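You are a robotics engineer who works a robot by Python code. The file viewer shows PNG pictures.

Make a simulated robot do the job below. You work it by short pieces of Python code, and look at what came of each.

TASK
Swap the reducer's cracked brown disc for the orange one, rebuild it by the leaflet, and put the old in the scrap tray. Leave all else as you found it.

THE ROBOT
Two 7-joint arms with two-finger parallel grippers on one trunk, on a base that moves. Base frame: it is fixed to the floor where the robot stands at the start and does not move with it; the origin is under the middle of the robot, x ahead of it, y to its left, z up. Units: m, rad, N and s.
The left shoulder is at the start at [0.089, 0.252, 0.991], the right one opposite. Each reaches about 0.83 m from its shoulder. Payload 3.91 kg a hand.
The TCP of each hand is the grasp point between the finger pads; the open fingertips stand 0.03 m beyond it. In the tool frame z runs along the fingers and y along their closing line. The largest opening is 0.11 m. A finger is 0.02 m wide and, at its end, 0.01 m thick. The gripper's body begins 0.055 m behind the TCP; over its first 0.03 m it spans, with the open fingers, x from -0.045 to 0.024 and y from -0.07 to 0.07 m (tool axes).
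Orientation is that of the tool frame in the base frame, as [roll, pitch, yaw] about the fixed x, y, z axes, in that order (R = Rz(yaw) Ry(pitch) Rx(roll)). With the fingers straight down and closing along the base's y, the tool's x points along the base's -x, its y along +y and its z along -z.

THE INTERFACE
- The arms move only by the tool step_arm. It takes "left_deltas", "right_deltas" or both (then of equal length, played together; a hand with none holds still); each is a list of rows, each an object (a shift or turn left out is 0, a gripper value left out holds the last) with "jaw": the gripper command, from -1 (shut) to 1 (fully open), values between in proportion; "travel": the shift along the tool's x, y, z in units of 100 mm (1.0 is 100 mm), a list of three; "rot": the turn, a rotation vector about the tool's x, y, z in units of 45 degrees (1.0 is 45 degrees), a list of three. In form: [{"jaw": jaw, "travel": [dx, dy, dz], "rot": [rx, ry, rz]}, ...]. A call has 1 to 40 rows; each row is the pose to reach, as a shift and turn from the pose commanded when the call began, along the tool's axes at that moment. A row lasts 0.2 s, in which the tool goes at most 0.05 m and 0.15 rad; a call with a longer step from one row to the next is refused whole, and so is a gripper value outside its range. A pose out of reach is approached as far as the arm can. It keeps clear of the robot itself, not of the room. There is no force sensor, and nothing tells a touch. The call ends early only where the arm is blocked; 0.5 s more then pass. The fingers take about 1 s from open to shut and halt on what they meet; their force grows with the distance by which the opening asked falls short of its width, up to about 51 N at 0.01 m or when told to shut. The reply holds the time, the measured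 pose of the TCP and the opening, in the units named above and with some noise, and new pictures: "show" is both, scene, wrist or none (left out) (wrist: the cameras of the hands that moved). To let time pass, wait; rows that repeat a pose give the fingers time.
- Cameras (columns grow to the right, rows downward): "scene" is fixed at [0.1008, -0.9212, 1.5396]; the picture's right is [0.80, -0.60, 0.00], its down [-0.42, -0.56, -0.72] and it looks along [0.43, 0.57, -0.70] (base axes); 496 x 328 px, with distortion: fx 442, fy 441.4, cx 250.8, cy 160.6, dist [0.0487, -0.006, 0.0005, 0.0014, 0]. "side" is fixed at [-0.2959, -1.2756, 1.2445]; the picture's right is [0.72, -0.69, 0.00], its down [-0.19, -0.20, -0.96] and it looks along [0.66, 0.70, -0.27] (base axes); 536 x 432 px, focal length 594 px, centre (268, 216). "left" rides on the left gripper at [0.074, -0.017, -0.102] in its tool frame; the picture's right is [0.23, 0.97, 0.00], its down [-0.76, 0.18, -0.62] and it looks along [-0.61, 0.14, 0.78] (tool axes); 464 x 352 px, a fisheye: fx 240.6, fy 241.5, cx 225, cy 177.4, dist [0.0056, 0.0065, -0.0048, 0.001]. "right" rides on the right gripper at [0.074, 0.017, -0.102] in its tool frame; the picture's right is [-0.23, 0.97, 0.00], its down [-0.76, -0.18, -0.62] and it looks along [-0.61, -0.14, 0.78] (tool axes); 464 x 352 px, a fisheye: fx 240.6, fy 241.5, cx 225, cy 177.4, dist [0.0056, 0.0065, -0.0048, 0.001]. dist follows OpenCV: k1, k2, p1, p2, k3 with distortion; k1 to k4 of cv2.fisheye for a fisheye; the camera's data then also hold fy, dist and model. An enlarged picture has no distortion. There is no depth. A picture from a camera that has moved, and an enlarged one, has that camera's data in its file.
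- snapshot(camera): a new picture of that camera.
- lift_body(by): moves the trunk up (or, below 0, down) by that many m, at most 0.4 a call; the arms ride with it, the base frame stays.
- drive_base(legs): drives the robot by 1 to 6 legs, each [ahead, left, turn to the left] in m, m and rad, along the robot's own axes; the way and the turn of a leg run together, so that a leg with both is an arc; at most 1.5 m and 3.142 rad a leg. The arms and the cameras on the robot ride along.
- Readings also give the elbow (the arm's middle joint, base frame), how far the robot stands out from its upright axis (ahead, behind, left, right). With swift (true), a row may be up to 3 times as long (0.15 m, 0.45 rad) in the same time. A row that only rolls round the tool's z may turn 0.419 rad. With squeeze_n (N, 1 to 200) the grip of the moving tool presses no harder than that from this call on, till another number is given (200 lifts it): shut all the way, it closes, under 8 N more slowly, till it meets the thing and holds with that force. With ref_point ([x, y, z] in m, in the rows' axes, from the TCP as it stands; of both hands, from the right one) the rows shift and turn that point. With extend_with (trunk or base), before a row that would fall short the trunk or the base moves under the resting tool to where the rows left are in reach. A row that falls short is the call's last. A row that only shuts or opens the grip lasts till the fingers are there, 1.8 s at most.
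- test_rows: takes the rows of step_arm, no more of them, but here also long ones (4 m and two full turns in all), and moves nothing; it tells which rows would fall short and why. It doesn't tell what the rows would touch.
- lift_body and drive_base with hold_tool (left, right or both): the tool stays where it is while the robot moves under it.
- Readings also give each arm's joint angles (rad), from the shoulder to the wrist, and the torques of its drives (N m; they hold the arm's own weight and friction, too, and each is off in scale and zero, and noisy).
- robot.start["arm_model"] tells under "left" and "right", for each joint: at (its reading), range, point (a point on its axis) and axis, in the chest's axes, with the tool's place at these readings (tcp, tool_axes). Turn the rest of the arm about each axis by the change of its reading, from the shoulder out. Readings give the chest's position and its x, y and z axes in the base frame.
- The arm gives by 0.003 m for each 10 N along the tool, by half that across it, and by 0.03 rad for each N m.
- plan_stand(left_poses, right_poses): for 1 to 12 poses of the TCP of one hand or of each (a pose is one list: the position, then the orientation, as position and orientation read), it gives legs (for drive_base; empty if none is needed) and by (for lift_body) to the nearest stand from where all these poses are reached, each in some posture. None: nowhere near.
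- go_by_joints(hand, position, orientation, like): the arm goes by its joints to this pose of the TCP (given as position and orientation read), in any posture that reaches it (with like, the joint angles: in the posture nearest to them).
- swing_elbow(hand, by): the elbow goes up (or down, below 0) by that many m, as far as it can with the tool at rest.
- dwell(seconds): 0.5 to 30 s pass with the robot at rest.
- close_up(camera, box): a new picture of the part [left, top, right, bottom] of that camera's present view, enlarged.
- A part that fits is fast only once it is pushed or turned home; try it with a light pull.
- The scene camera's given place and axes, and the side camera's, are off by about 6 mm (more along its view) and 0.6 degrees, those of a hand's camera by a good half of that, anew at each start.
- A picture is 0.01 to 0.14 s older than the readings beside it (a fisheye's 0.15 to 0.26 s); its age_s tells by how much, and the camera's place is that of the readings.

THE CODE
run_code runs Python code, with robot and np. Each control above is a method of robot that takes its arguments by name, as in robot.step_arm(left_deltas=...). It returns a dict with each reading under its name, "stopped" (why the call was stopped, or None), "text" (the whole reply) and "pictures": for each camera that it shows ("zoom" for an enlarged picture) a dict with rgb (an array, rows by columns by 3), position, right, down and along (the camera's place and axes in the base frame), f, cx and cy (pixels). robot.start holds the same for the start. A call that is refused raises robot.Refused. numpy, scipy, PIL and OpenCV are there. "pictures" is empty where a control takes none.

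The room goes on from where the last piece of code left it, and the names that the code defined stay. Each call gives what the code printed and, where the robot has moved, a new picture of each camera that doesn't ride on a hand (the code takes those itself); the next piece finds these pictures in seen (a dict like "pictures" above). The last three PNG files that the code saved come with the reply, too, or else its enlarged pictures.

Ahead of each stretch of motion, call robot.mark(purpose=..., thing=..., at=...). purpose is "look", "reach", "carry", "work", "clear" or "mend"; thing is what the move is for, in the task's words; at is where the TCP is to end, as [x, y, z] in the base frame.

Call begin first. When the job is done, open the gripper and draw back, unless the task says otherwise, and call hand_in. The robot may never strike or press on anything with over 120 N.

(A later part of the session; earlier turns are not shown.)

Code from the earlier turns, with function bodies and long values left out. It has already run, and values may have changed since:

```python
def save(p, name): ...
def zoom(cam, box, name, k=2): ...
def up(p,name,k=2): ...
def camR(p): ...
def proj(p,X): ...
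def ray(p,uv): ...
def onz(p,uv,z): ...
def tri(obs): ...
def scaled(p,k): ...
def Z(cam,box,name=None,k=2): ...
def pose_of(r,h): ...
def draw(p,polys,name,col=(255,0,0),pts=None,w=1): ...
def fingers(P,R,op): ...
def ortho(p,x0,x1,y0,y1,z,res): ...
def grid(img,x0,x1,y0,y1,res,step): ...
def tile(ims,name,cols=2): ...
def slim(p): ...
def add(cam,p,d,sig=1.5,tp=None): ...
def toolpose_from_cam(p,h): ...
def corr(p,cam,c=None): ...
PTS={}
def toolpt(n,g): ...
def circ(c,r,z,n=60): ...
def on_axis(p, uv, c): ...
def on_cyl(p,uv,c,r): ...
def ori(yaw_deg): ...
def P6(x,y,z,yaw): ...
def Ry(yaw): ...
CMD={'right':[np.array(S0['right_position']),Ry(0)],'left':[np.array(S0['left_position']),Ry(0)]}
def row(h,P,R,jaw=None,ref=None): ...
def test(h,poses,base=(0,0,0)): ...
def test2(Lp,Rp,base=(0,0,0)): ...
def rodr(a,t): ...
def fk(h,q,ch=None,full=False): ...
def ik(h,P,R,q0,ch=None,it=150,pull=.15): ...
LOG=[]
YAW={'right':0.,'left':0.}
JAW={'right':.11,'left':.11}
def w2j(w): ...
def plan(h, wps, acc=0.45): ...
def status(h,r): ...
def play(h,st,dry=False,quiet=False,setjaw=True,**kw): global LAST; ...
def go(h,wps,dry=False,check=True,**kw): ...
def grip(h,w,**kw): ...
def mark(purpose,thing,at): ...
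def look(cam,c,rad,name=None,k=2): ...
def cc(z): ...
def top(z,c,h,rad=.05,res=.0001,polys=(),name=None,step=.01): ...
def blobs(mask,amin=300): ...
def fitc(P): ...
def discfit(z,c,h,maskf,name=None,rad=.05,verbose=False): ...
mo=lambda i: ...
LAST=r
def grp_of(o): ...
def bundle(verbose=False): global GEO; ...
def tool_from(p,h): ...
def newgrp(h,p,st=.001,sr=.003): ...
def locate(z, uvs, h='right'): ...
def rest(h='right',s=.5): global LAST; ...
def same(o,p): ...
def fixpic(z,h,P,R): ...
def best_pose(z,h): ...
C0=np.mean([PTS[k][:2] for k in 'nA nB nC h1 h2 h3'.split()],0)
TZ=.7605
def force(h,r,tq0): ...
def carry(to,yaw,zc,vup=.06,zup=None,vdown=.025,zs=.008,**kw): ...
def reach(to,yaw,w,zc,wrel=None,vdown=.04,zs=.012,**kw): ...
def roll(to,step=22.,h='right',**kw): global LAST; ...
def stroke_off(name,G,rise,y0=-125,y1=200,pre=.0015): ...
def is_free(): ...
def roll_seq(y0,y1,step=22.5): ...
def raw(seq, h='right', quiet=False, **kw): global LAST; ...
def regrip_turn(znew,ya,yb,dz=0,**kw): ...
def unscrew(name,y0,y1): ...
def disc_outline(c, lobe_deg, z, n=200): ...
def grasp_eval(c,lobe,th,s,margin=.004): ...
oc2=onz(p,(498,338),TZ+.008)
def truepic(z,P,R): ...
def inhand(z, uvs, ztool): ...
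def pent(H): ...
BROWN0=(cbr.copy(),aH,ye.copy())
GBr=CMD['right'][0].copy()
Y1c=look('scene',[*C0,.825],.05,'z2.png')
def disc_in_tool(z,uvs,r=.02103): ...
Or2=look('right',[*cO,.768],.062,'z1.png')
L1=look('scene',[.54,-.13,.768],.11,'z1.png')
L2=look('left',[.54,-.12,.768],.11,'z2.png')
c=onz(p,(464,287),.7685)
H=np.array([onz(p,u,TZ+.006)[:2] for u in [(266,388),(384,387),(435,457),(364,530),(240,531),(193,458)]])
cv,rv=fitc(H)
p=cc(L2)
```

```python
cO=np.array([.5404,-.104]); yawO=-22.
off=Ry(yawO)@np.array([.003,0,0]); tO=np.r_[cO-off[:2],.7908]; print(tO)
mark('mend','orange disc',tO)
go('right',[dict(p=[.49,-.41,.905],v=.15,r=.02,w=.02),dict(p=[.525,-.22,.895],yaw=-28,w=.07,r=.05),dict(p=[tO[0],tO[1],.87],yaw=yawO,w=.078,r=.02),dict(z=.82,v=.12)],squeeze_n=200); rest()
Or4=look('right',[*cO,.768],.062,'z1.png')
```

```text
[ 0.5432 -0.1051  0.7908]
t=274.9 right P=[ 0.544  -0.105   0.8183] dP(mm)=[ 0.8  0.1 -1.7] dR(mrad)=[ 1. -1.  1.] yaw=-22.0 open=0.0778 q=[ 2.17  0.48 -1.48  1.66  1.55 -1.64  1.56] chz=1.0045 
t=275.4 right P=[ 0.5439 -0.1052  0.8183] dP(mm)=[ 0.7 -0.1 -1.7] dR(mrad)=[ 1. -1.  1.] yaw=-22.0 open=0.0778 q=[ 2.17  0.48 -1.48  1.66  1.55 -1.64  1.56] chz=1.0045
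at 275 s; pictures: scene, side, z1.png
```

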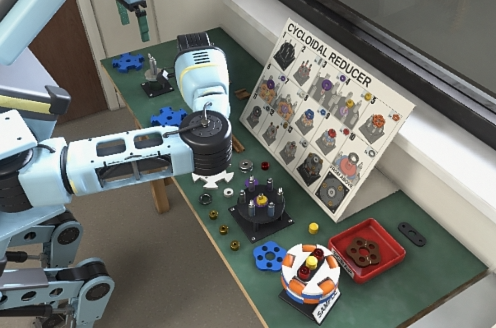

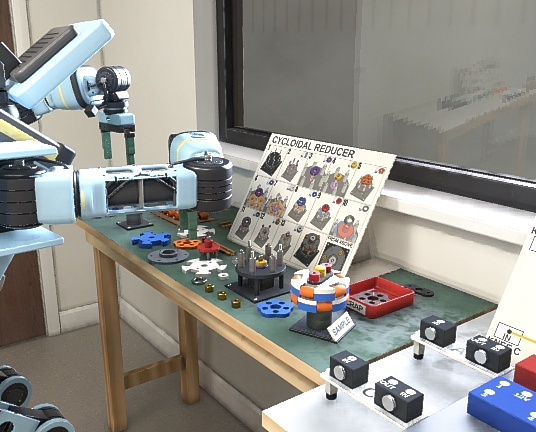

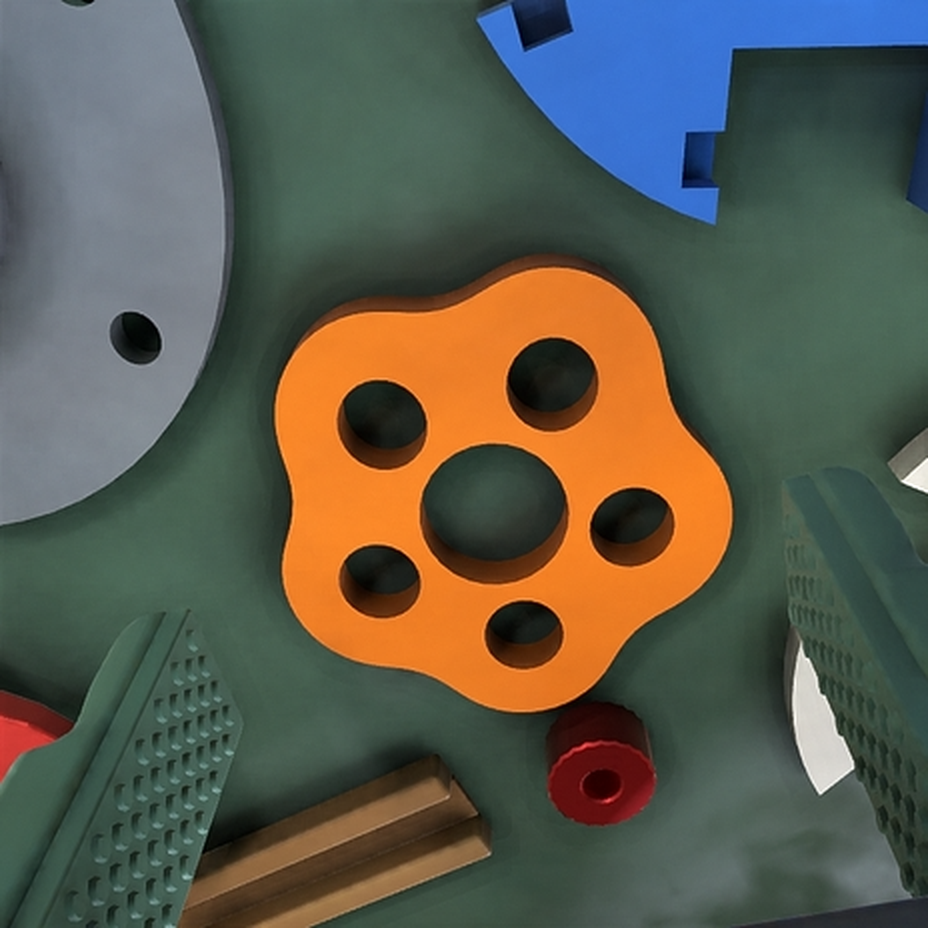

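```python
c,a=disc_in_tool(Or4,[(382,424),(552,384),(632,526),(524,635),(380,581)]); print(c,a)
a=a%72
R=Ry(YAW['right']); cw=CMD['right'][0]+R@c; print('world by cmd',cw)
yawO=YAW['right']-(a-36); print(yawO)
off=Ry(yawO)@np.array([.003,0,0]); tO=np.r_[cw[:2]-off[:2],cw[2]+.0226]; print(tO)
mark('mend','orange disc',tO)
go('right',[dict(p=[tO[0],tO[1],.803],yaw=yawO,v=.06,r=.002),dict(z=tO[2],v=.03)]); rest()
Or5=look('right',[*cO,.768],.062,'z1.png'); look('side',[*cO,.768],.05,'z2.png');
```

```text
[0.004  0.0011 0.052 ] 35.922711195841394
world by cmd [ 0.5399 -0.1026  0.768 ]
-21.922711195841394
[ 0.5427 -0.1037  0.7906]
t=276.7 right P=[ 0.544  -0.1038  0.7904] dP(mm)=[ 1.3 -0.1 -0.2] dR(mrad)=[ 1. -1.  0.] yaw=-21.9 open=0.0778 q=[ 2.12  0.47 -1.51  1.66  1.5  -1.6   1.56] chz=1.0045 
t=277.2 right P=[ 0.544  -0.1039  0.7905] dP(mm)=[ 1.3 -0.2 -0.1] dR(mrad)=[ 1. -1.  0.] yaw=-21.9 open=0.0778 q=[ 2.13  0.47 -1.51  1.66  1.51 -1.6   1.56] chz=1.0044
at 277 s; pictures: scene, side, z1.png, z2.png
```

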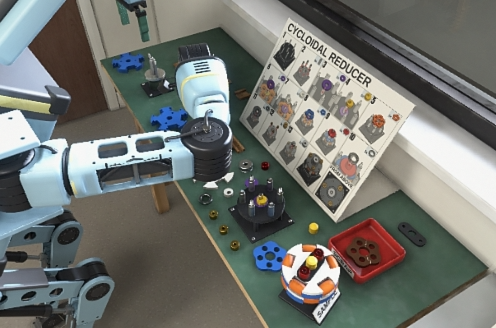

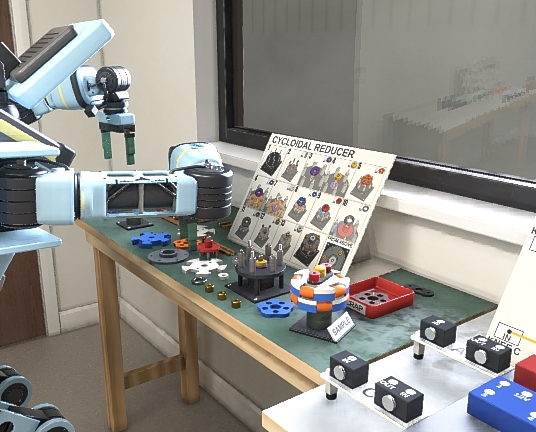

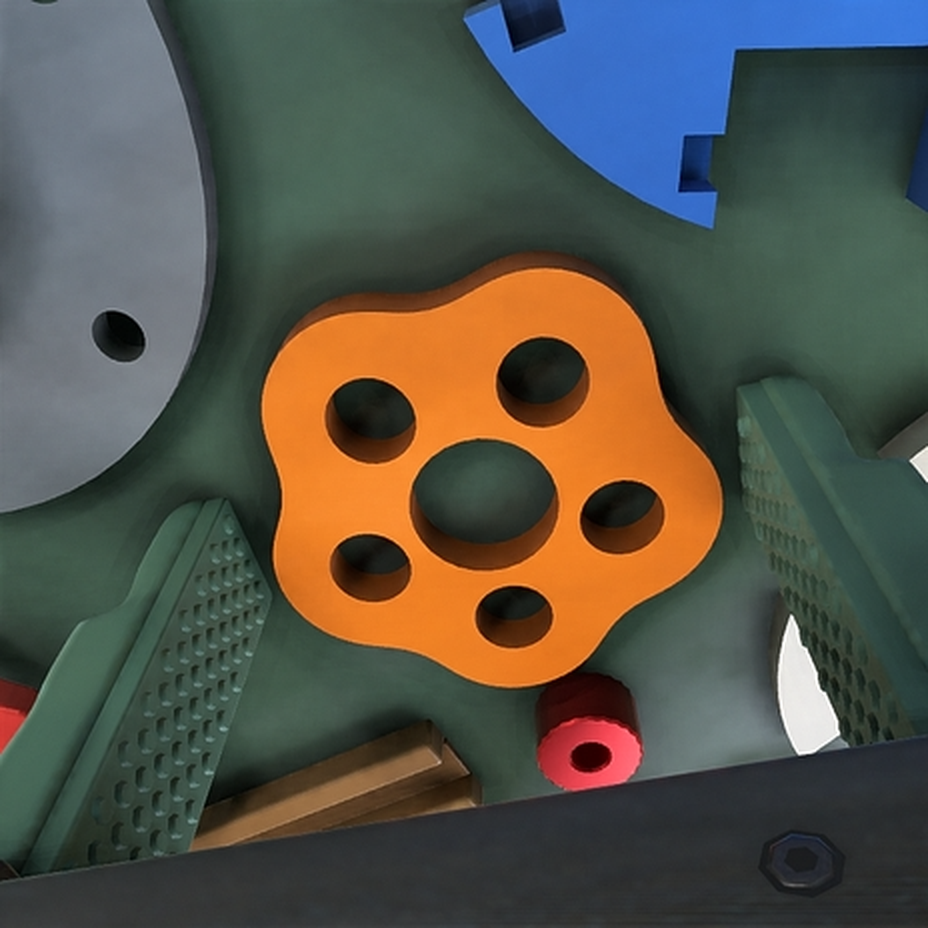

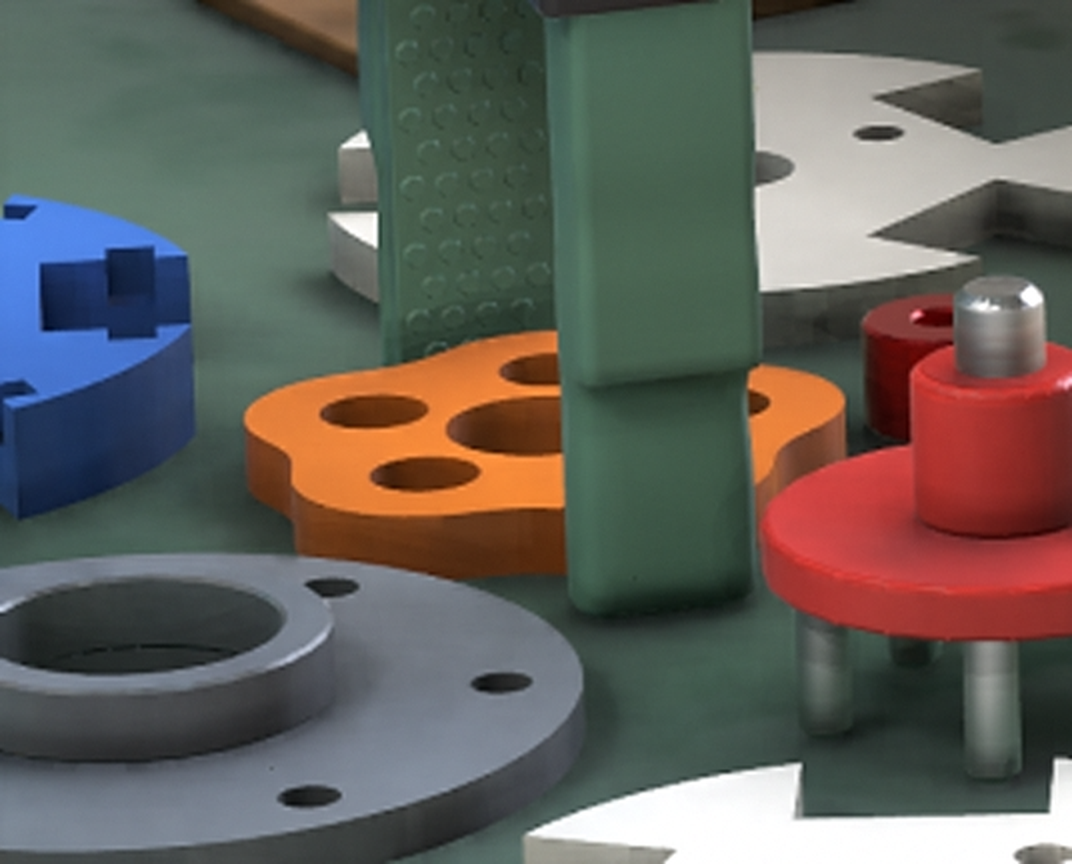

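```python
print(disc_in_tool(Or5,[(370,420),(543,382),(622,517),(514,617),(371,568)]))
grip('right',0,squeeze_n=35); rest()
go('right',[dict(z=CMD['right'][0][2]+.012,v=.02)]); rest()
Or6=look('right',[*cO,.78],.062,'z1.png'); look('side',[*cO,.775],.05,'z2.png');
```

```text
(array([0.0031, 0.0004, 0.0226]), np.float64(35.96119986263908))
t=278.4 right P=[ 0.544  -0.1039  0.7906] dP(mm)=[ 1.3 -0.2 -0. ] dR(mrad)=[ 1. -1.  0.] yaw=-21.9 open=0.0686 q=[ 2.13  0.47 -1.51  1.66  1.51 -1.6   1.56] chz=1.0044 
t=278.9 right P=[ 0.544  -0.1039  0.7906] dP(mm)=[ 1.3 -0.2 -0. ] dR(mrad)=[ 1. -1.  0.] yaw=-21.9 open=0.0686 q=[ 2.13  0.47 -1.51  1.66  1.51 -1.6   1.56] chz=1.0044 
t=280.0 right P=[ 0.5427 -0.1038  0.8022] dP(mm)=[ 0.  -0.1 -0.4] dR(mrad)=[ 1. -1.  0.] yaw=-21.9 open=0.0686 q=[ 2.15  0.48 -1.51  1.66  1.53 -1.61  1.56] chz=1.0049 
t=280.5 right P=[ 0.5429 -0.1039  0.8024] dP(mm)=[ 0.2 -0.2 -0.2] dR(mrad)=[ 1. -1.  0.] yaw=-21.9 open=0.0686 q=[ 2.15  0.48 -1.51  1.66  1.53 -1.61  1.56] chz=1.0049
at 281 s; pictures: scene, side, z1.png, z2.png
```

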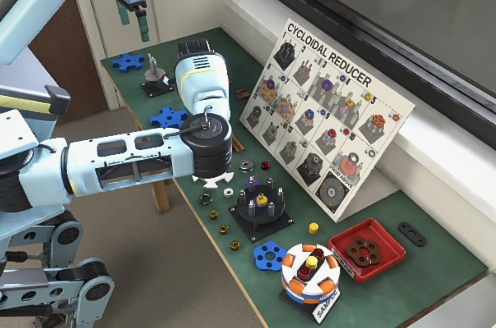

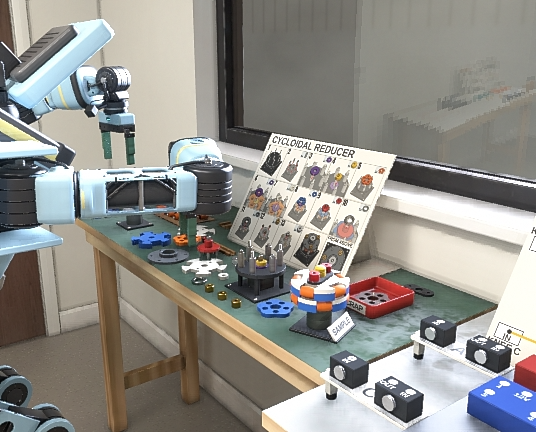

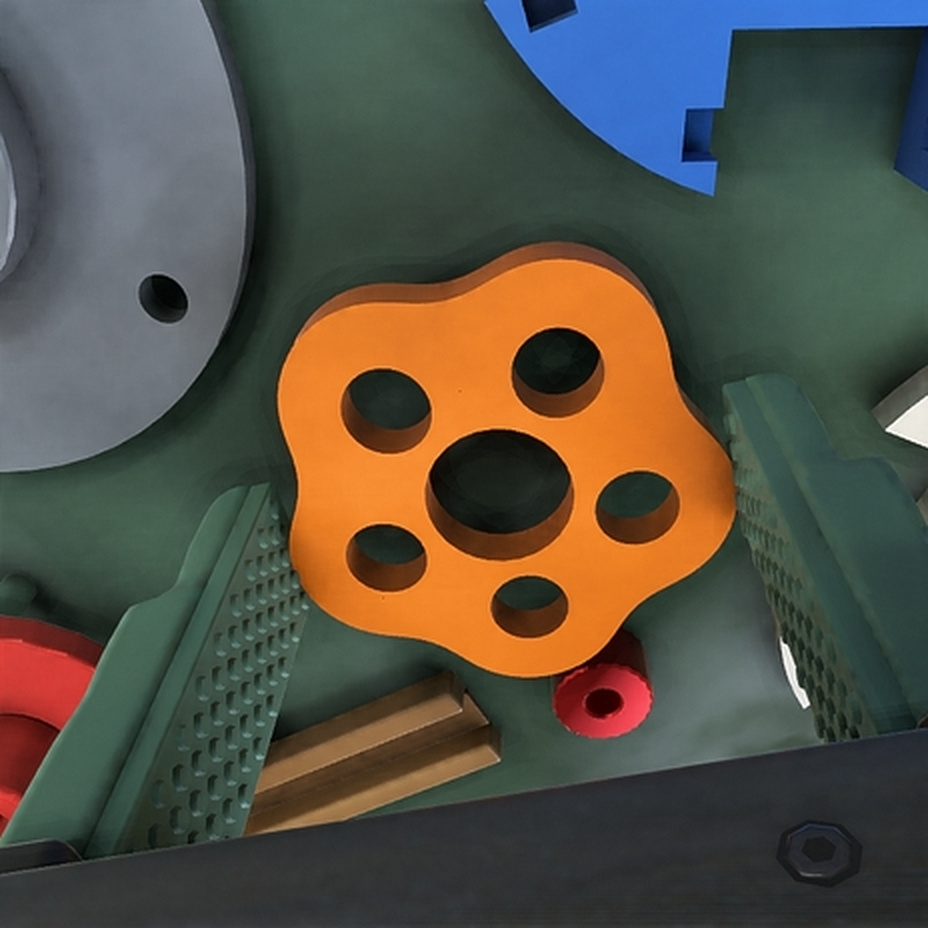

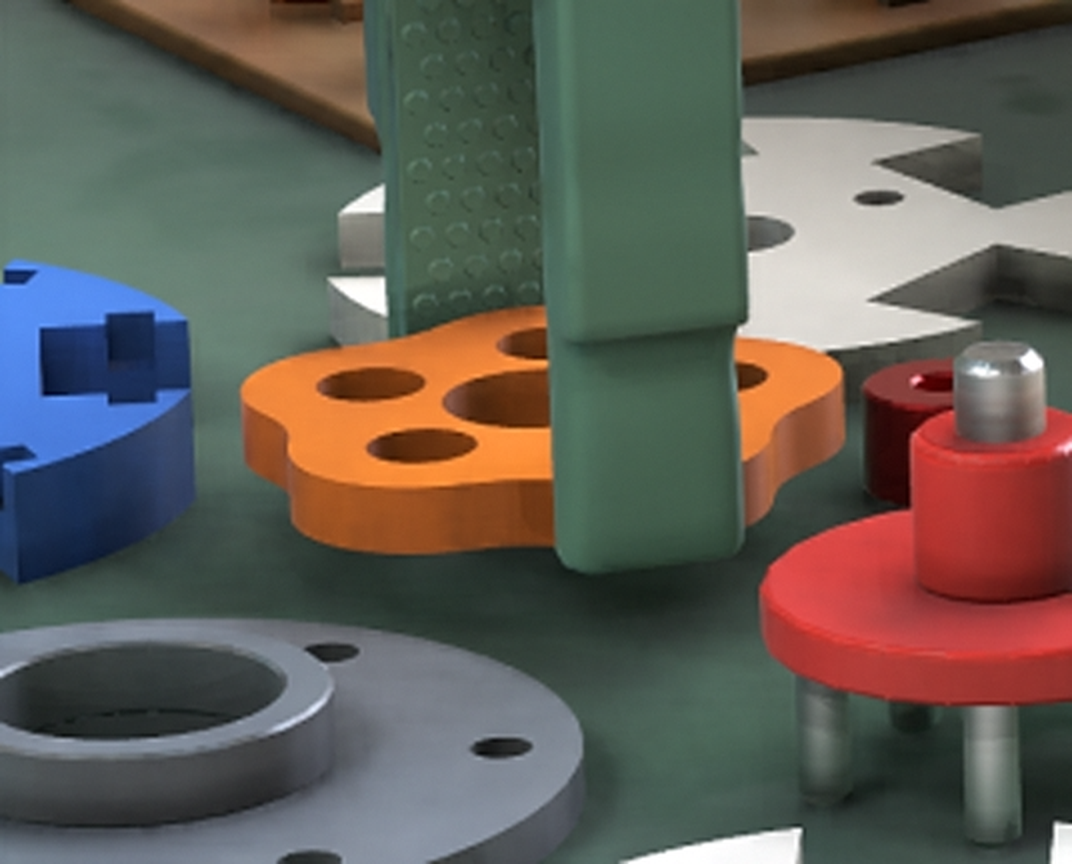

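```python
cT,aT=disc_in_tool(Or6,[(386,410),(558,372),(637,507),(529,607),(387,558)]); aT%=72; print(cT,aT)
p=cc(Y1c); pe=np.mean([onz(p,u,PTS[k][2])[:2]-PTS[k][:2] for k,u in dict(pB=(372,37),pA=(374,367),pC=(759,195),p1=(245,235),p3=(636,402),p2=(622,71)).items()],0)
ye_s=onz(p,(510,354),.8217)[:2]-pe; print('scene yellow',ye_s-C0,pe)
YE=(BROWN0[2]+ye_s)/2
yawI=10.95+aT+36; print(yawI)   # lobe at 82.95 lies along the tool's -x
tI=np.r_[YE-(Ry(yawI)@cT)[:2],.8217+cT[2]]; print(tI)
mark('carry','orange disc',tI)
go('right',[dict(z=.86,v=.1,r=.02),dict(p=[.525,-.20,.905],yaw=5,r=.04),dict(p=[tI[0],tI[1],.905],yaw=yawI-3,r=.006),dict(z=.89,yaw=yawI,v=.05,r=.002),dict(z=.8765,v=.03)]); rest()
Or7=look('right',[*C0,.848],.062,'z1.png'); Or7s=look('side',[*C0,.84],.05,'z2.png')
```

```text
[ 0.0033 -0.      0.0227] 36.03046151810341
scene yellow [-0.0005 -0.003 ] [-0.0002 -0.0003]
82.98046151810341
[ 0.4837 -0.4359  0.8444]
t=285.1 right P=[ 0.4825 -0.4364  0.8769] dP(mm)=[-1.2 -0.5  0.4] dR(mrad)=[ 4.  2. -5.] yaw=83.0 open=0.0686 q=[ 2.11  1.28 -1.26  1.81  1.61 -1.8  -0.91] chz=1.0073 
t=285.6 right P=[ 0.4825 -0.4363  0.8768] dP(mm)=[-1.2 -0.4  0.3] dR(mrad)=[ 4.  2. -6.] yaw=83.0 open=0.0686 q=[ 2.11  1.28 -1.26  1.81  1.61 -1.8  -0.91] chz=1.0073
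at 286 s; pictures: scene, side, z1.png, z2.png
```

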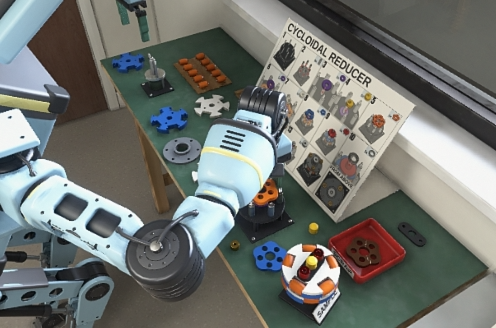

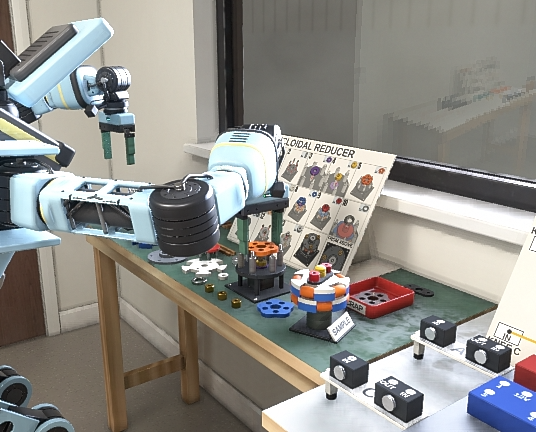

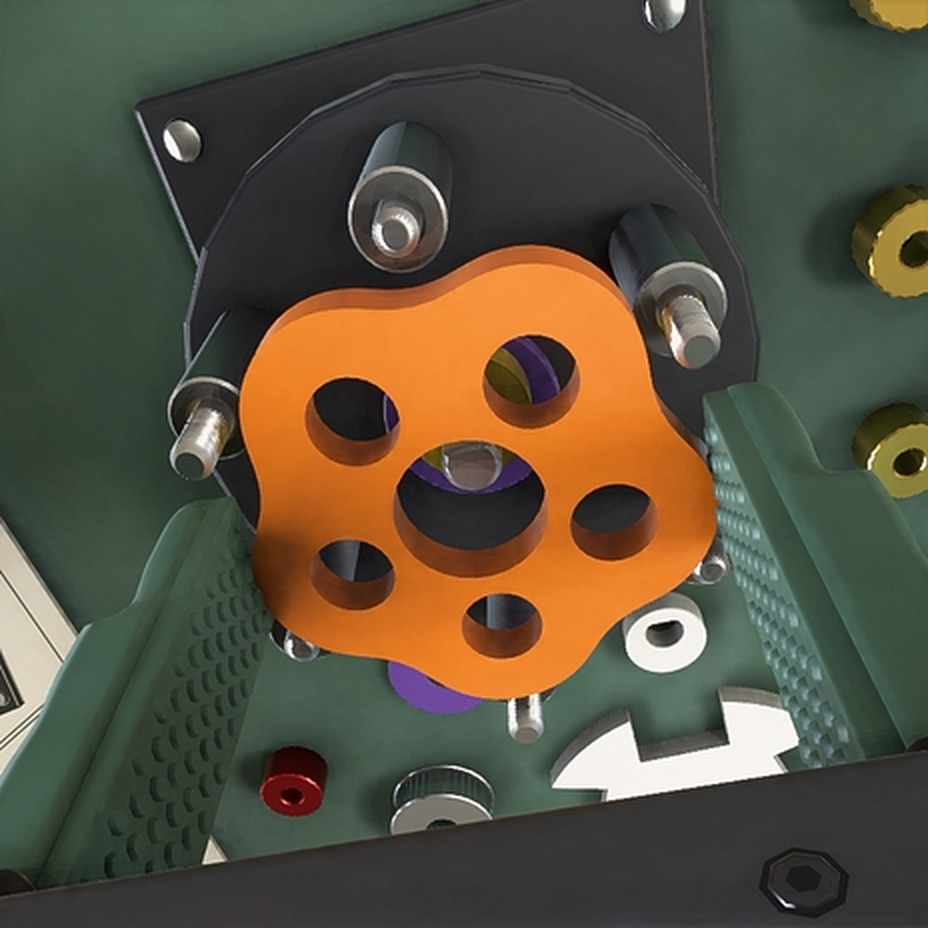

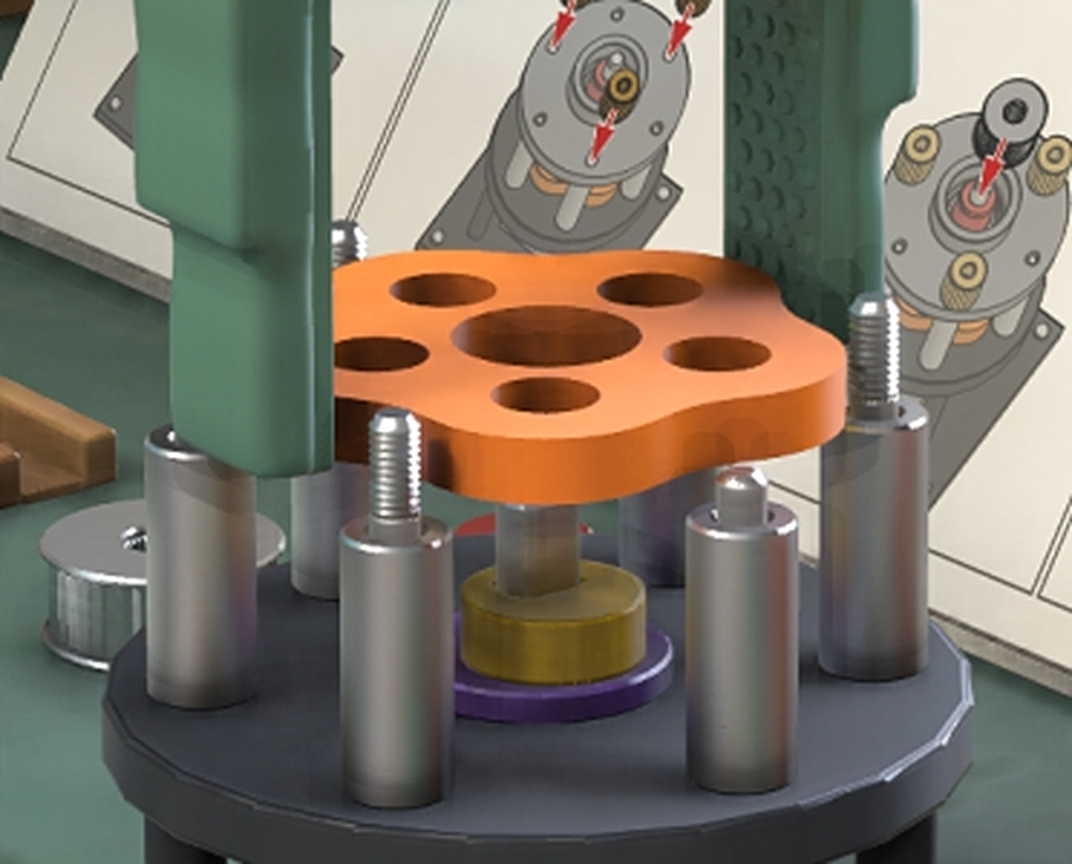

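```python
import inspect
print(CMD, YAW, JAW)
print({k:np.round(v,4) for k,v in PTS.items()})
P,R=locate(Or7,dict(p3=(394,233),pA=(699,350),pC=(190,464),pB=(526,732)))
print(P,R)
print(disc_in_tool(Or7,[(352,421),(531,381),(614,522),(502,626),(353,575)]))
```

```text
{'right': [array([ 0.4837, -0.4359,  0.8765]), array([[-0.1222, -0.9925,  0.    ],
       [-0.9925,  0.1222,  0.    ],
       [ 0.    ,  0.    , -1.    ]])], 'left': [array([0.52, 0.17, 0.97]), array([[-1.,  0.,  0.],
       [ 0.,  1.,  0.],
       [ 0.,  0., -1.]])]} {'right': np.float64(82.98046151810341), 'left': np.float64(0.0)} {'right': np.float64(0.0), 'left': np.float64(0.11)}
{'S1': array([ 0.4427, -0.3837,  0.7661]), 'S2': array([ 0.4312, -0.4769,  0.766 ]), 'b1': array([ 0.49  , -0.0196,  0.7744]), 'b2': array([0.5319, 0.3172, 0.7744]), 'h1': array([ 0.4518, -0.412 ,  0.8478]), 'h2': array([ 0.5207, -0.4206,  0.8475]), 'h3': array([ 0.4788, -0.4759,  0.8478]), 'knob': array([ 0.4837, -0.4362,  0.8708]), 'nA': array([ 0.4468, -0.4517,  0.8612]), 'nB': array([ 0.4886, -0.3964,  0.8612]), 'nC': array([ 0.5157, -0.4604,  0.8611]), 'or': array([0.6728, 0.2891, 0.7683]), 'r1': array([ 0.5903, -0.1154,  0.7728]), 'r2': array([ 0.5861, -0.3224,  0.7729]), 's1': array([0.5128, 0.1809, 0.7676]), 's2': array([0.505 , 0.1174, 0.7675]), 's3': array([0.5682, 0.1093, 0.7677]), 'w1': array([ 0.4717, -0.2616,  0.7676]), 'w1f': array([ 0.4941, -0.256 ,  0.7675]), 'w1n': array([ 0.4495, -0.267 ,  0.7677]), 'w2': array([ 0.6189, -0.0353,  0.7677]), 'w2f': array([ 0.6416, -0.0362,  0.7678]), 'w2n': array([ 0.5958, -0.0345,  0.7677]), 'yc': array([ 0.5489, -0.5361,  0.7786]), 'p2': array([ 0.5206, -0.4206,  0.8474]), 'pB': array([ 0.4887, -0.3965,  0.856 ]), 'p1': array([ 0.4518, -0.412 ,  0.8474]), 'pA': array([ 0.4469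, -0.4517,  0.856 ]), 'p3': array([ 0.4788, -0.4758,  0.8474]), 'pC': array([ 0.5156, -0.4603,  0.856 ])}
locate: P [ 0.4831 -0.4358  0.8766] rot [ 5.7 -0.3 -3.6] rms px 0.77 cmd [ 0.4837 -0.4359  0.8765]
[ 0.4831 -0.4358  0.8766] [[-0.1258 -0.9921  0.0004]
 [-0.992   0.1258  0.0057]
 [-0.0057  0.0004 -1.    ]]
(array([ 0.0032, -0.    ,  0.0226]), np.float64(35.9273418097557))
at 286 s; pictures: none, as the robot has not moved
```

```python
print('disc centre', P+R@np.array([0.0032,0,0.0226]), 'YE',YE)
a=look('right',(0.4837,-0.4362,0.845),0.05,'z1.png')
b=look('side',(0.4837,-0.4362,0.84),0.04,'z2.png')
c=look('scene',(0.4837,-0.4362,0.84),0.05,'z3.png')
```

```text
disc centre [ 0.4827 -0.4389  0.854 ] YE [ 0.4833 -0.4391]
at 286 s; pictures: z1.png, z2.png, z3.png
```

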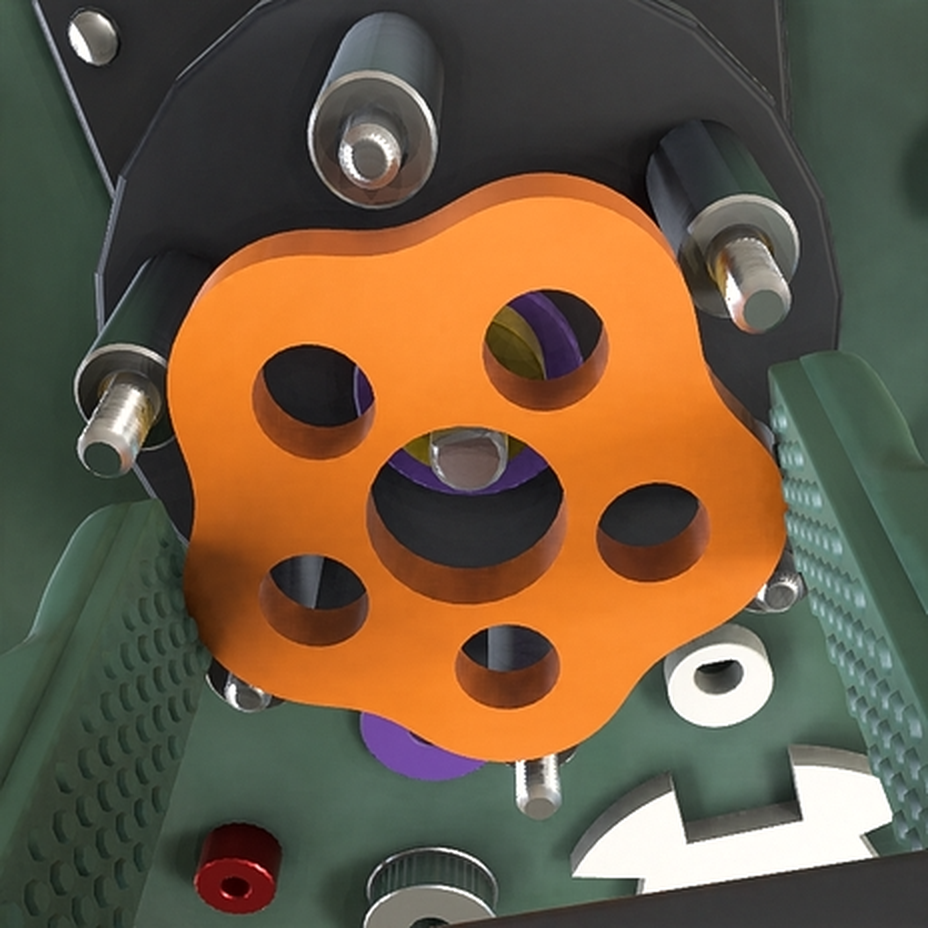

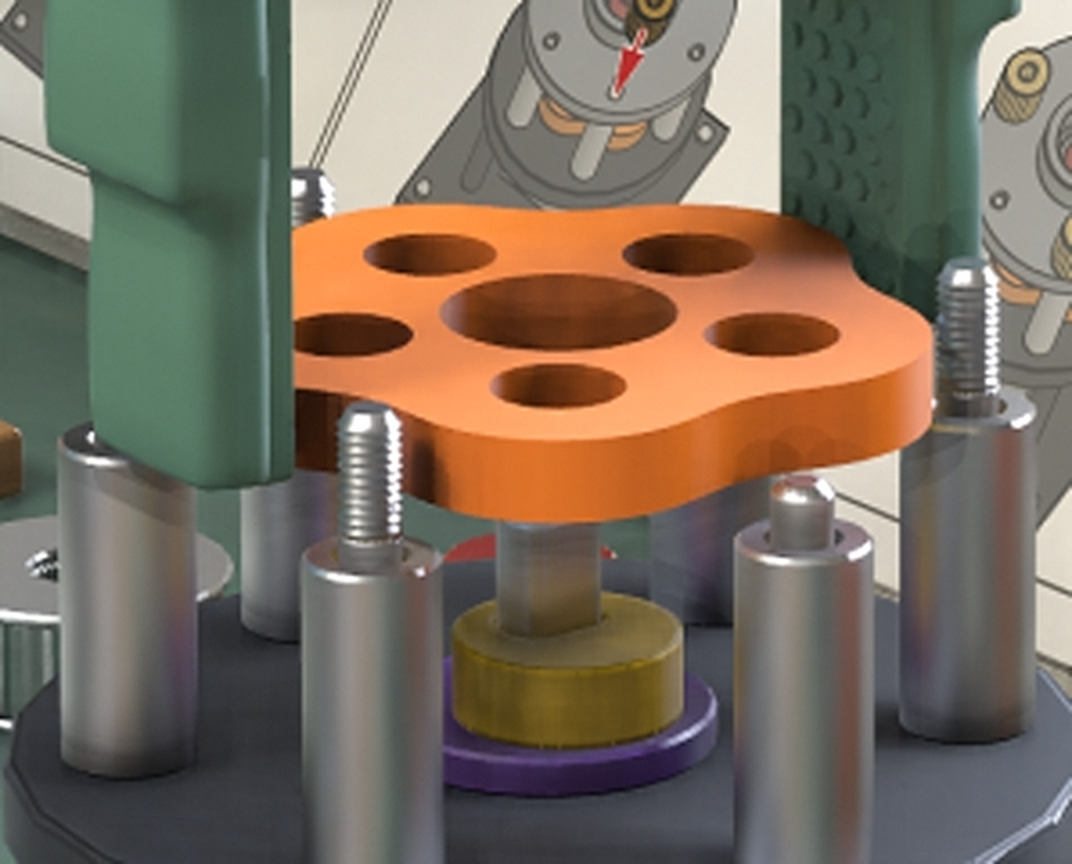

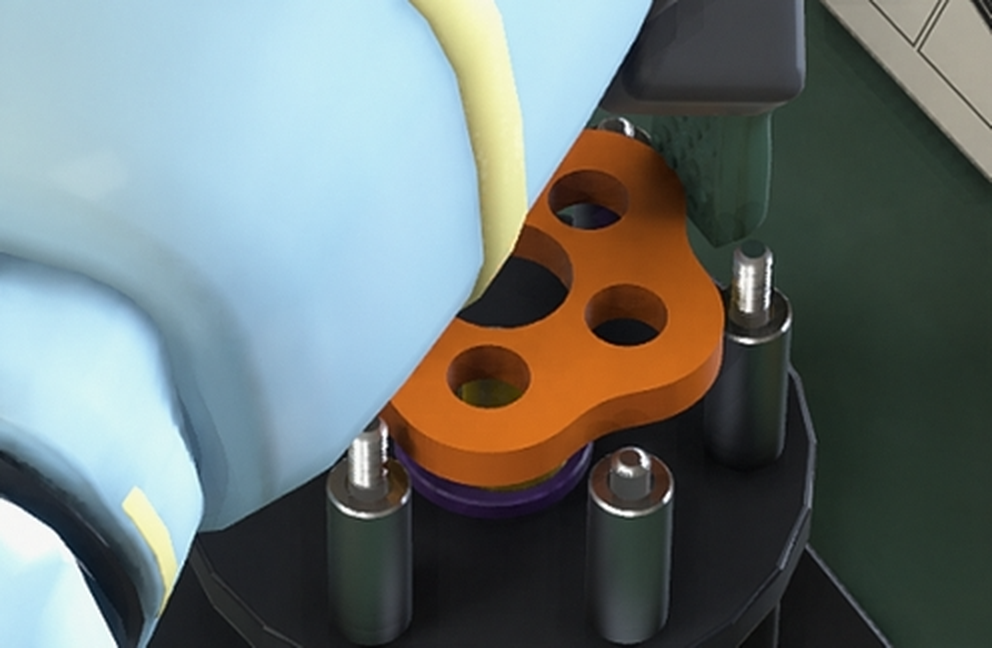

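```python
rest(); tq0=np.array(LAST['right_joint torques'])
mark('carry','orange disc',(0.4844,-0.4362,0.8444))
go('right',[dict(p=(0.4844,-0.4362,0.874),v=.02,r=.001),dict(z=0.8545,v=.025)])
rest(); print(force('right',LAST,tq0), LAST['right_opening'] if 'right_opening' in LAST else LAST.keys())
Or8=look('right',(0.4837,-0.4362,0.835),0.055,'z1.png')
Or8s=look('side',(0.4837,-0.4362,0.83),0.04,'z2.png')
```

```text
t=286.1 right P=[ 0.4825 -0.4363  0.8769] dP(mm)=[-1.2 -0.4  0.4] dR(mrad)=[ 4.  2. -6.] yaw=83.0 open=0.0686 q=[ 2.11  1.28 -1.26  1.81  1.61 -1.8  -0.91] chz=1.0073 
t=287.3 right P=[ 0.4846 -0.4366  0.8554] dP(mm)=[ 0.2 -0.4  0.9] dR(mrad)=[ 4.  2. -5.] yaw=83.0 open=0.0686 q=[ 2.07  1.29 -1.27  1.82  1.58 -1.75 -0.92] chz=1.0073 
t=287.8 right P=[ 0.4845 -0.4366  0.8557] dP(mm)=[ 0.1 -0.4  1.2] dR(mrad)=[ 4.  2. -5.] yaw=83.0 open=0.0686 q=[ 2.07  1.29 -1.27  1.82  1.58 -1.75 -0.92] chz=1.0073 
(array([-1.8, -1.7,  1.4]), array([ 0.34,  1.32,  0.07, -0.08,  0.04,  0.  ,  0.04])) 0.0686
at 288 s; pictures: scene, side, z1.png, z2.png
```

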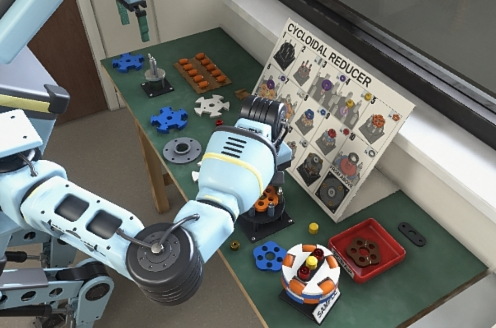

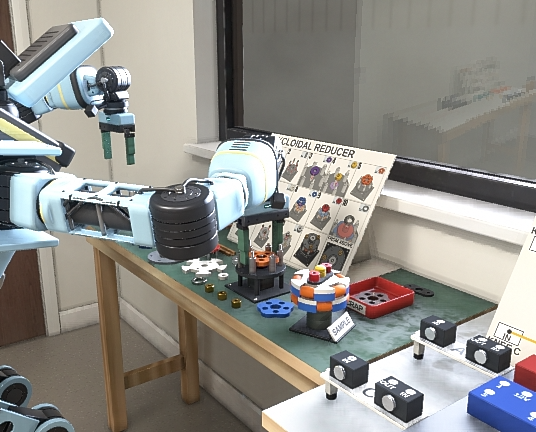

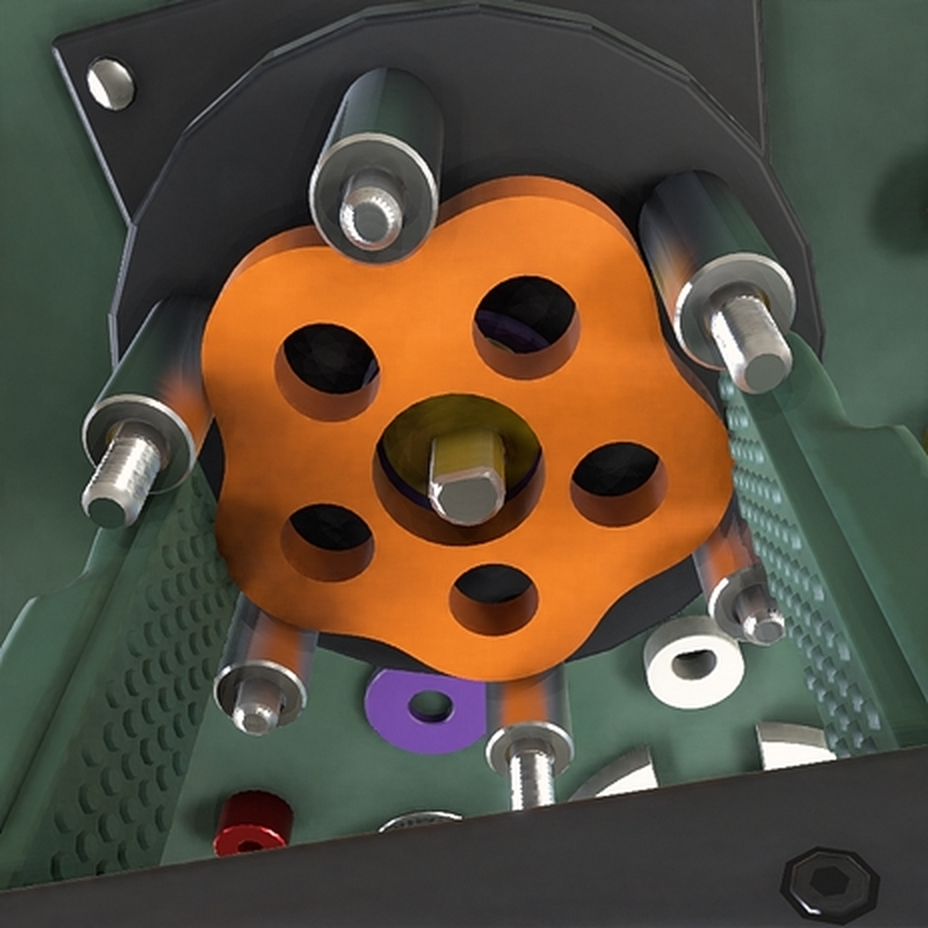

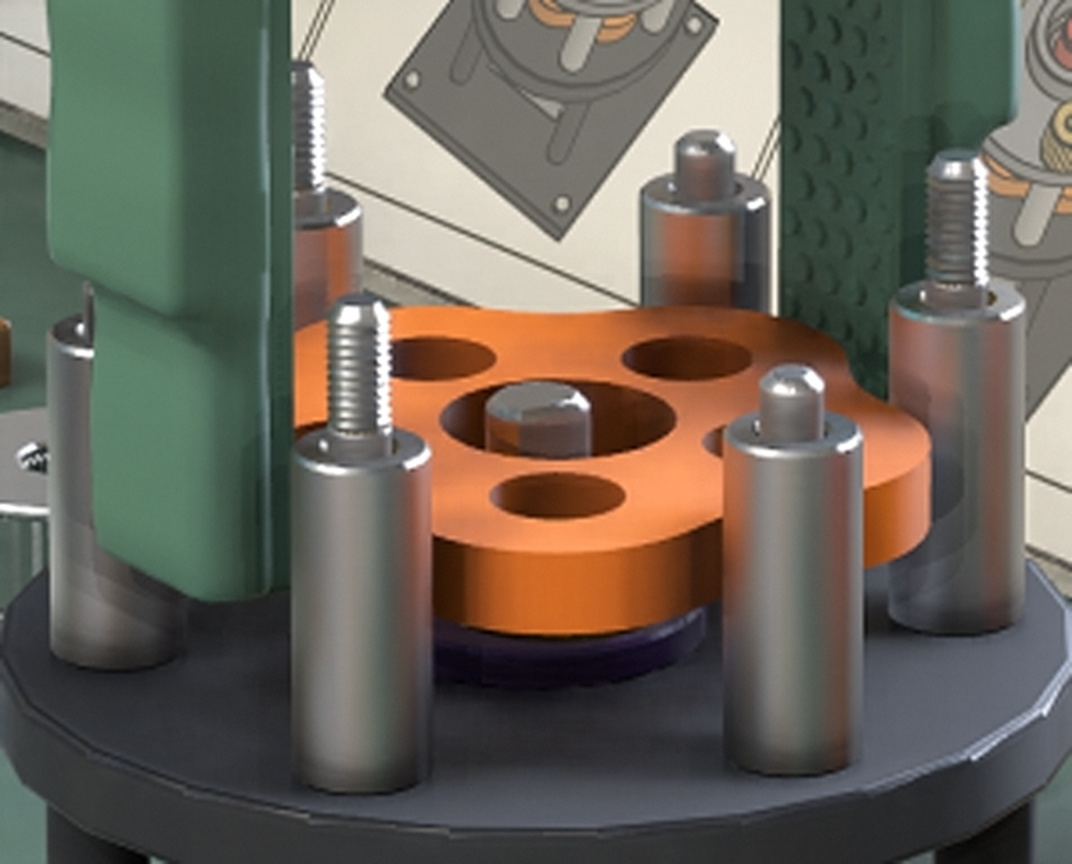

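```python
P,R=locate(Or8,dict(p3=(371,216),pA=(767,370),pC=(107,508),p2=(252,720),p1=(767,627)))
c,a=disc_in_tool(Or8,[(328,372),(526,328),(618,484),(493,600),(328,543)])
print(c,a,'disc centre',P+R@c,'YE',YE)
zz=look('right',(0.4833,-0.4391,0.826),0.018,'z1.png')
q=truepic(zz,P,R)
def circ3(c,r,z,n=80): return np.array([[c[0]+r*np.cos(t),c[1]+r*np.sin(t),z] for t in np.linspace(0,2*np.pi,n)])
dc=P+R@c
draw(q,[circ3(YE,0.011,0.8217),circ3(dc,0.0113,dc[2]),circ3(dc,0.0113,dc[2]-0.008)],'z2.png')
```

```text
locate: P [ 0.4844 -0.4356  0.8548] rot [ 7.   0.5 -0.6] rms px 1.16 cmd [ 0.4844 -0.4362  0.8545]
[ 0.0029 -0.0001  0.023 ] -35.95817262258906 disc centre [ 0.4841 -0.4384  0.8317] YE [ 0.4833 -0.4391]
at 288 s; pictures: z1.png, z2.png
```

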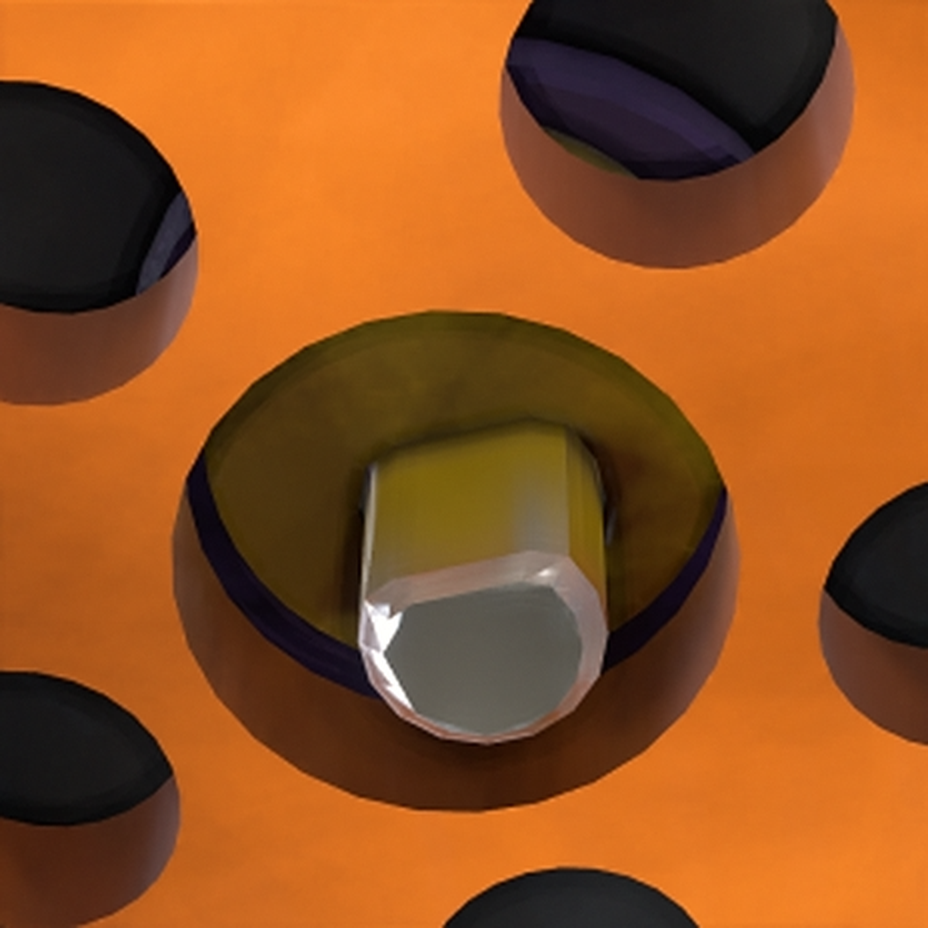

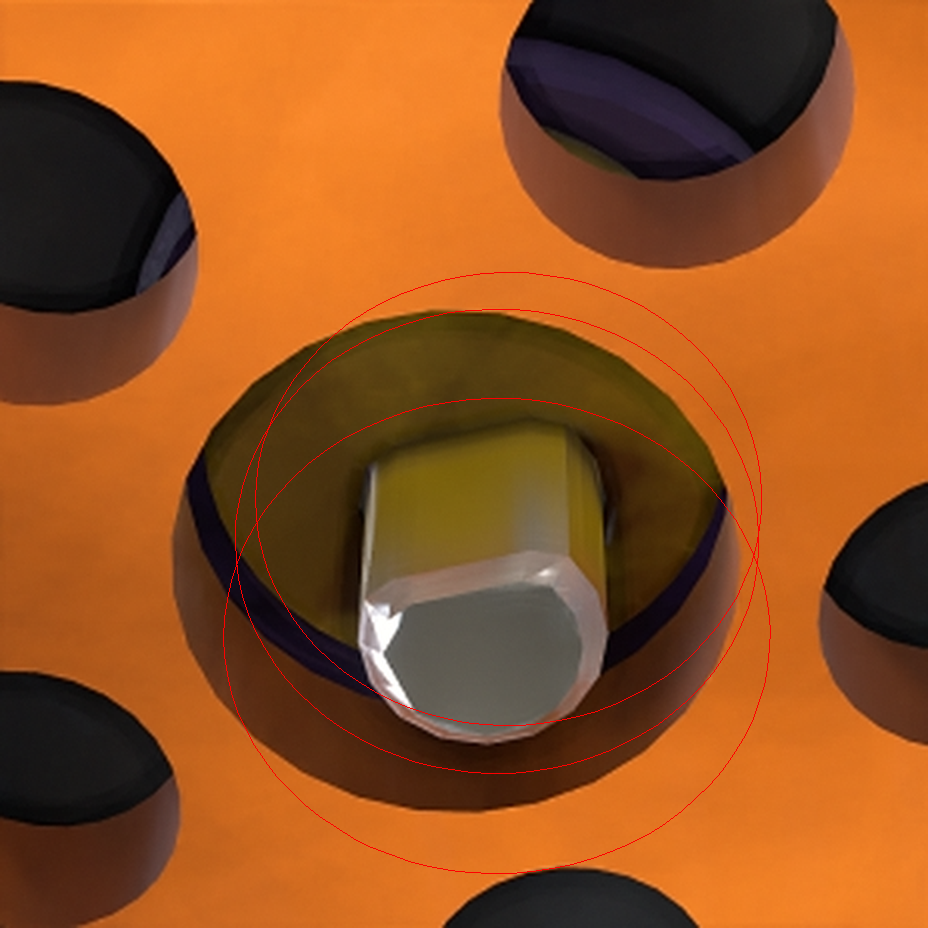

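```python
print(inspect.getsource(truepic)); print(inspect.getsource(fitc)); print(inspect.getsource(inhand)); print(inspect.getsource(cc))
q=truepic(zz,P,R)
ye=[(205,455),(215,520),(255,590),(300,625),(358,650),(610,625),(660,590),(700,535),(720,490)]
hb=[(188,485),(205,550),(250,625),(310,672),(375,697),(610,668),(670,620),(712,550),(726,495)]
ht=[(172,560),(205,452),(280,365),(370,320),(450,310),(560,328),(660,390),(725,490),(739,570),(715,665),(640,755),(550,800),(460,812),(350,790),(250,725),(190,635)]
for nm,qq in (('true',q),('cc',cc(zz))):
  for n,u,z in (('ye',ye,0.8217),('hb',hb,0.8240),('ht',ht,0.8320)):
    print(nm,n,fitc(np.array([onz(qq,x,z) for x in u])))
```

```text
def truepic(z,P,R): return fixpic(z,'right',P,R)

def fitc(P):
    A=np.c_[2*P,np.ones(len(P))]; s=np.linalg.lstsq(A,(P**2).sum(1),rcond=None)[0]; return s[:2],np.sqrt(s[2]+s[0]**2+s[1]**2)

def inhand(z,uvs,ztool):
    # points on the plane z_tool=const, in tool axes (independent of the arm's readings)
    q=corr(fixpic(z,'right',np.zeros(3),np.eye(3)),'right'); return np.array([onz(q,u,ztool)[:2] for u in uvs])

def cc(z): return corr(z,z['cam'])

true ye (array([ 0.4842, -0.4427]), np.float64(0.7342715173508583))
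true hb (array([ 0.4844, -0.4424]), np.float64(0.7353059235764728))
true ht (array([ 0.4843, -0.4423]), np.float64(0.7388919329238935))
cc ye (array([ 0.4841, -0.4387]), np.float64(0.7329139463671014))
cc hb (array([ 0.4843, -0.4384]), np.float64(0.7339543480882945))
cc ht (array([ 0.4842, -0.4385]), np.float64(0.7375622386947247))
at 288 s; pictures: none, as the robot has not moved
```

```python
qq=cc(zz)
for n,u,z in (('ye',ye,0.8217),('hb',hb,0.8240),('ht',ht,0.8320)):
    print(n,fitc(np.array([onz(qq,x,z)[:2] for x in u])))
tq0=np.array(LAST['right_joint torques'])
go('right',[dict(p=(0.4843,-0.4364,0.8530),v=.01,r=.0005),dict(z=0.8490,v=.008)])
rest(); print(force('right',LAST,tq0))
Or9=look('right',(0.4833,-0.4391,0.826),0.03,'z1.png')
Or9s=look('side',(0.4837,-0.4362,0.83),0.04,'z2.png')
```

```text
ye (array([ 0.4841, -0.4387]), np.float64(0.011031617260547636))
hb (array([ 0.4843, -0.4384]), np.float64(0.011233033128178686))
ht (array([ 0.4842, -0.4385]), np.float64(0.011256410299456976))
t=288.7 right P=[ 0.4839 -0.436   0.8526] dP(mm)=[-0.4  0.4  3.6] dR(mrad)=[ 4.  1. -6.] yaw=83.0 open=0.0686 q=[ 2.06  1.29 -1.27  1.82  1.58 -1.74 -0.92] chz=1.0074 
t=289.2 right P=[ 0.4839 -0.4359  0.8526] dP(mm)=[-0.4  0.5  3.6] dR(mrad)=[ 2.  1. -6.] yaw=83.0 open=0.0686 q=[ 2.06  1.29 -1.27  1.82  1.58 -1.74 -0.92] chz=1.0073 
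(array([ 1.2,  1. , -7.1]), array([-2.44, -0.93, -2.36,  0.09, -0.05,  0.12, -0.02]))
at 289 s; pictures: scene, side, z1.png, z2.png
```

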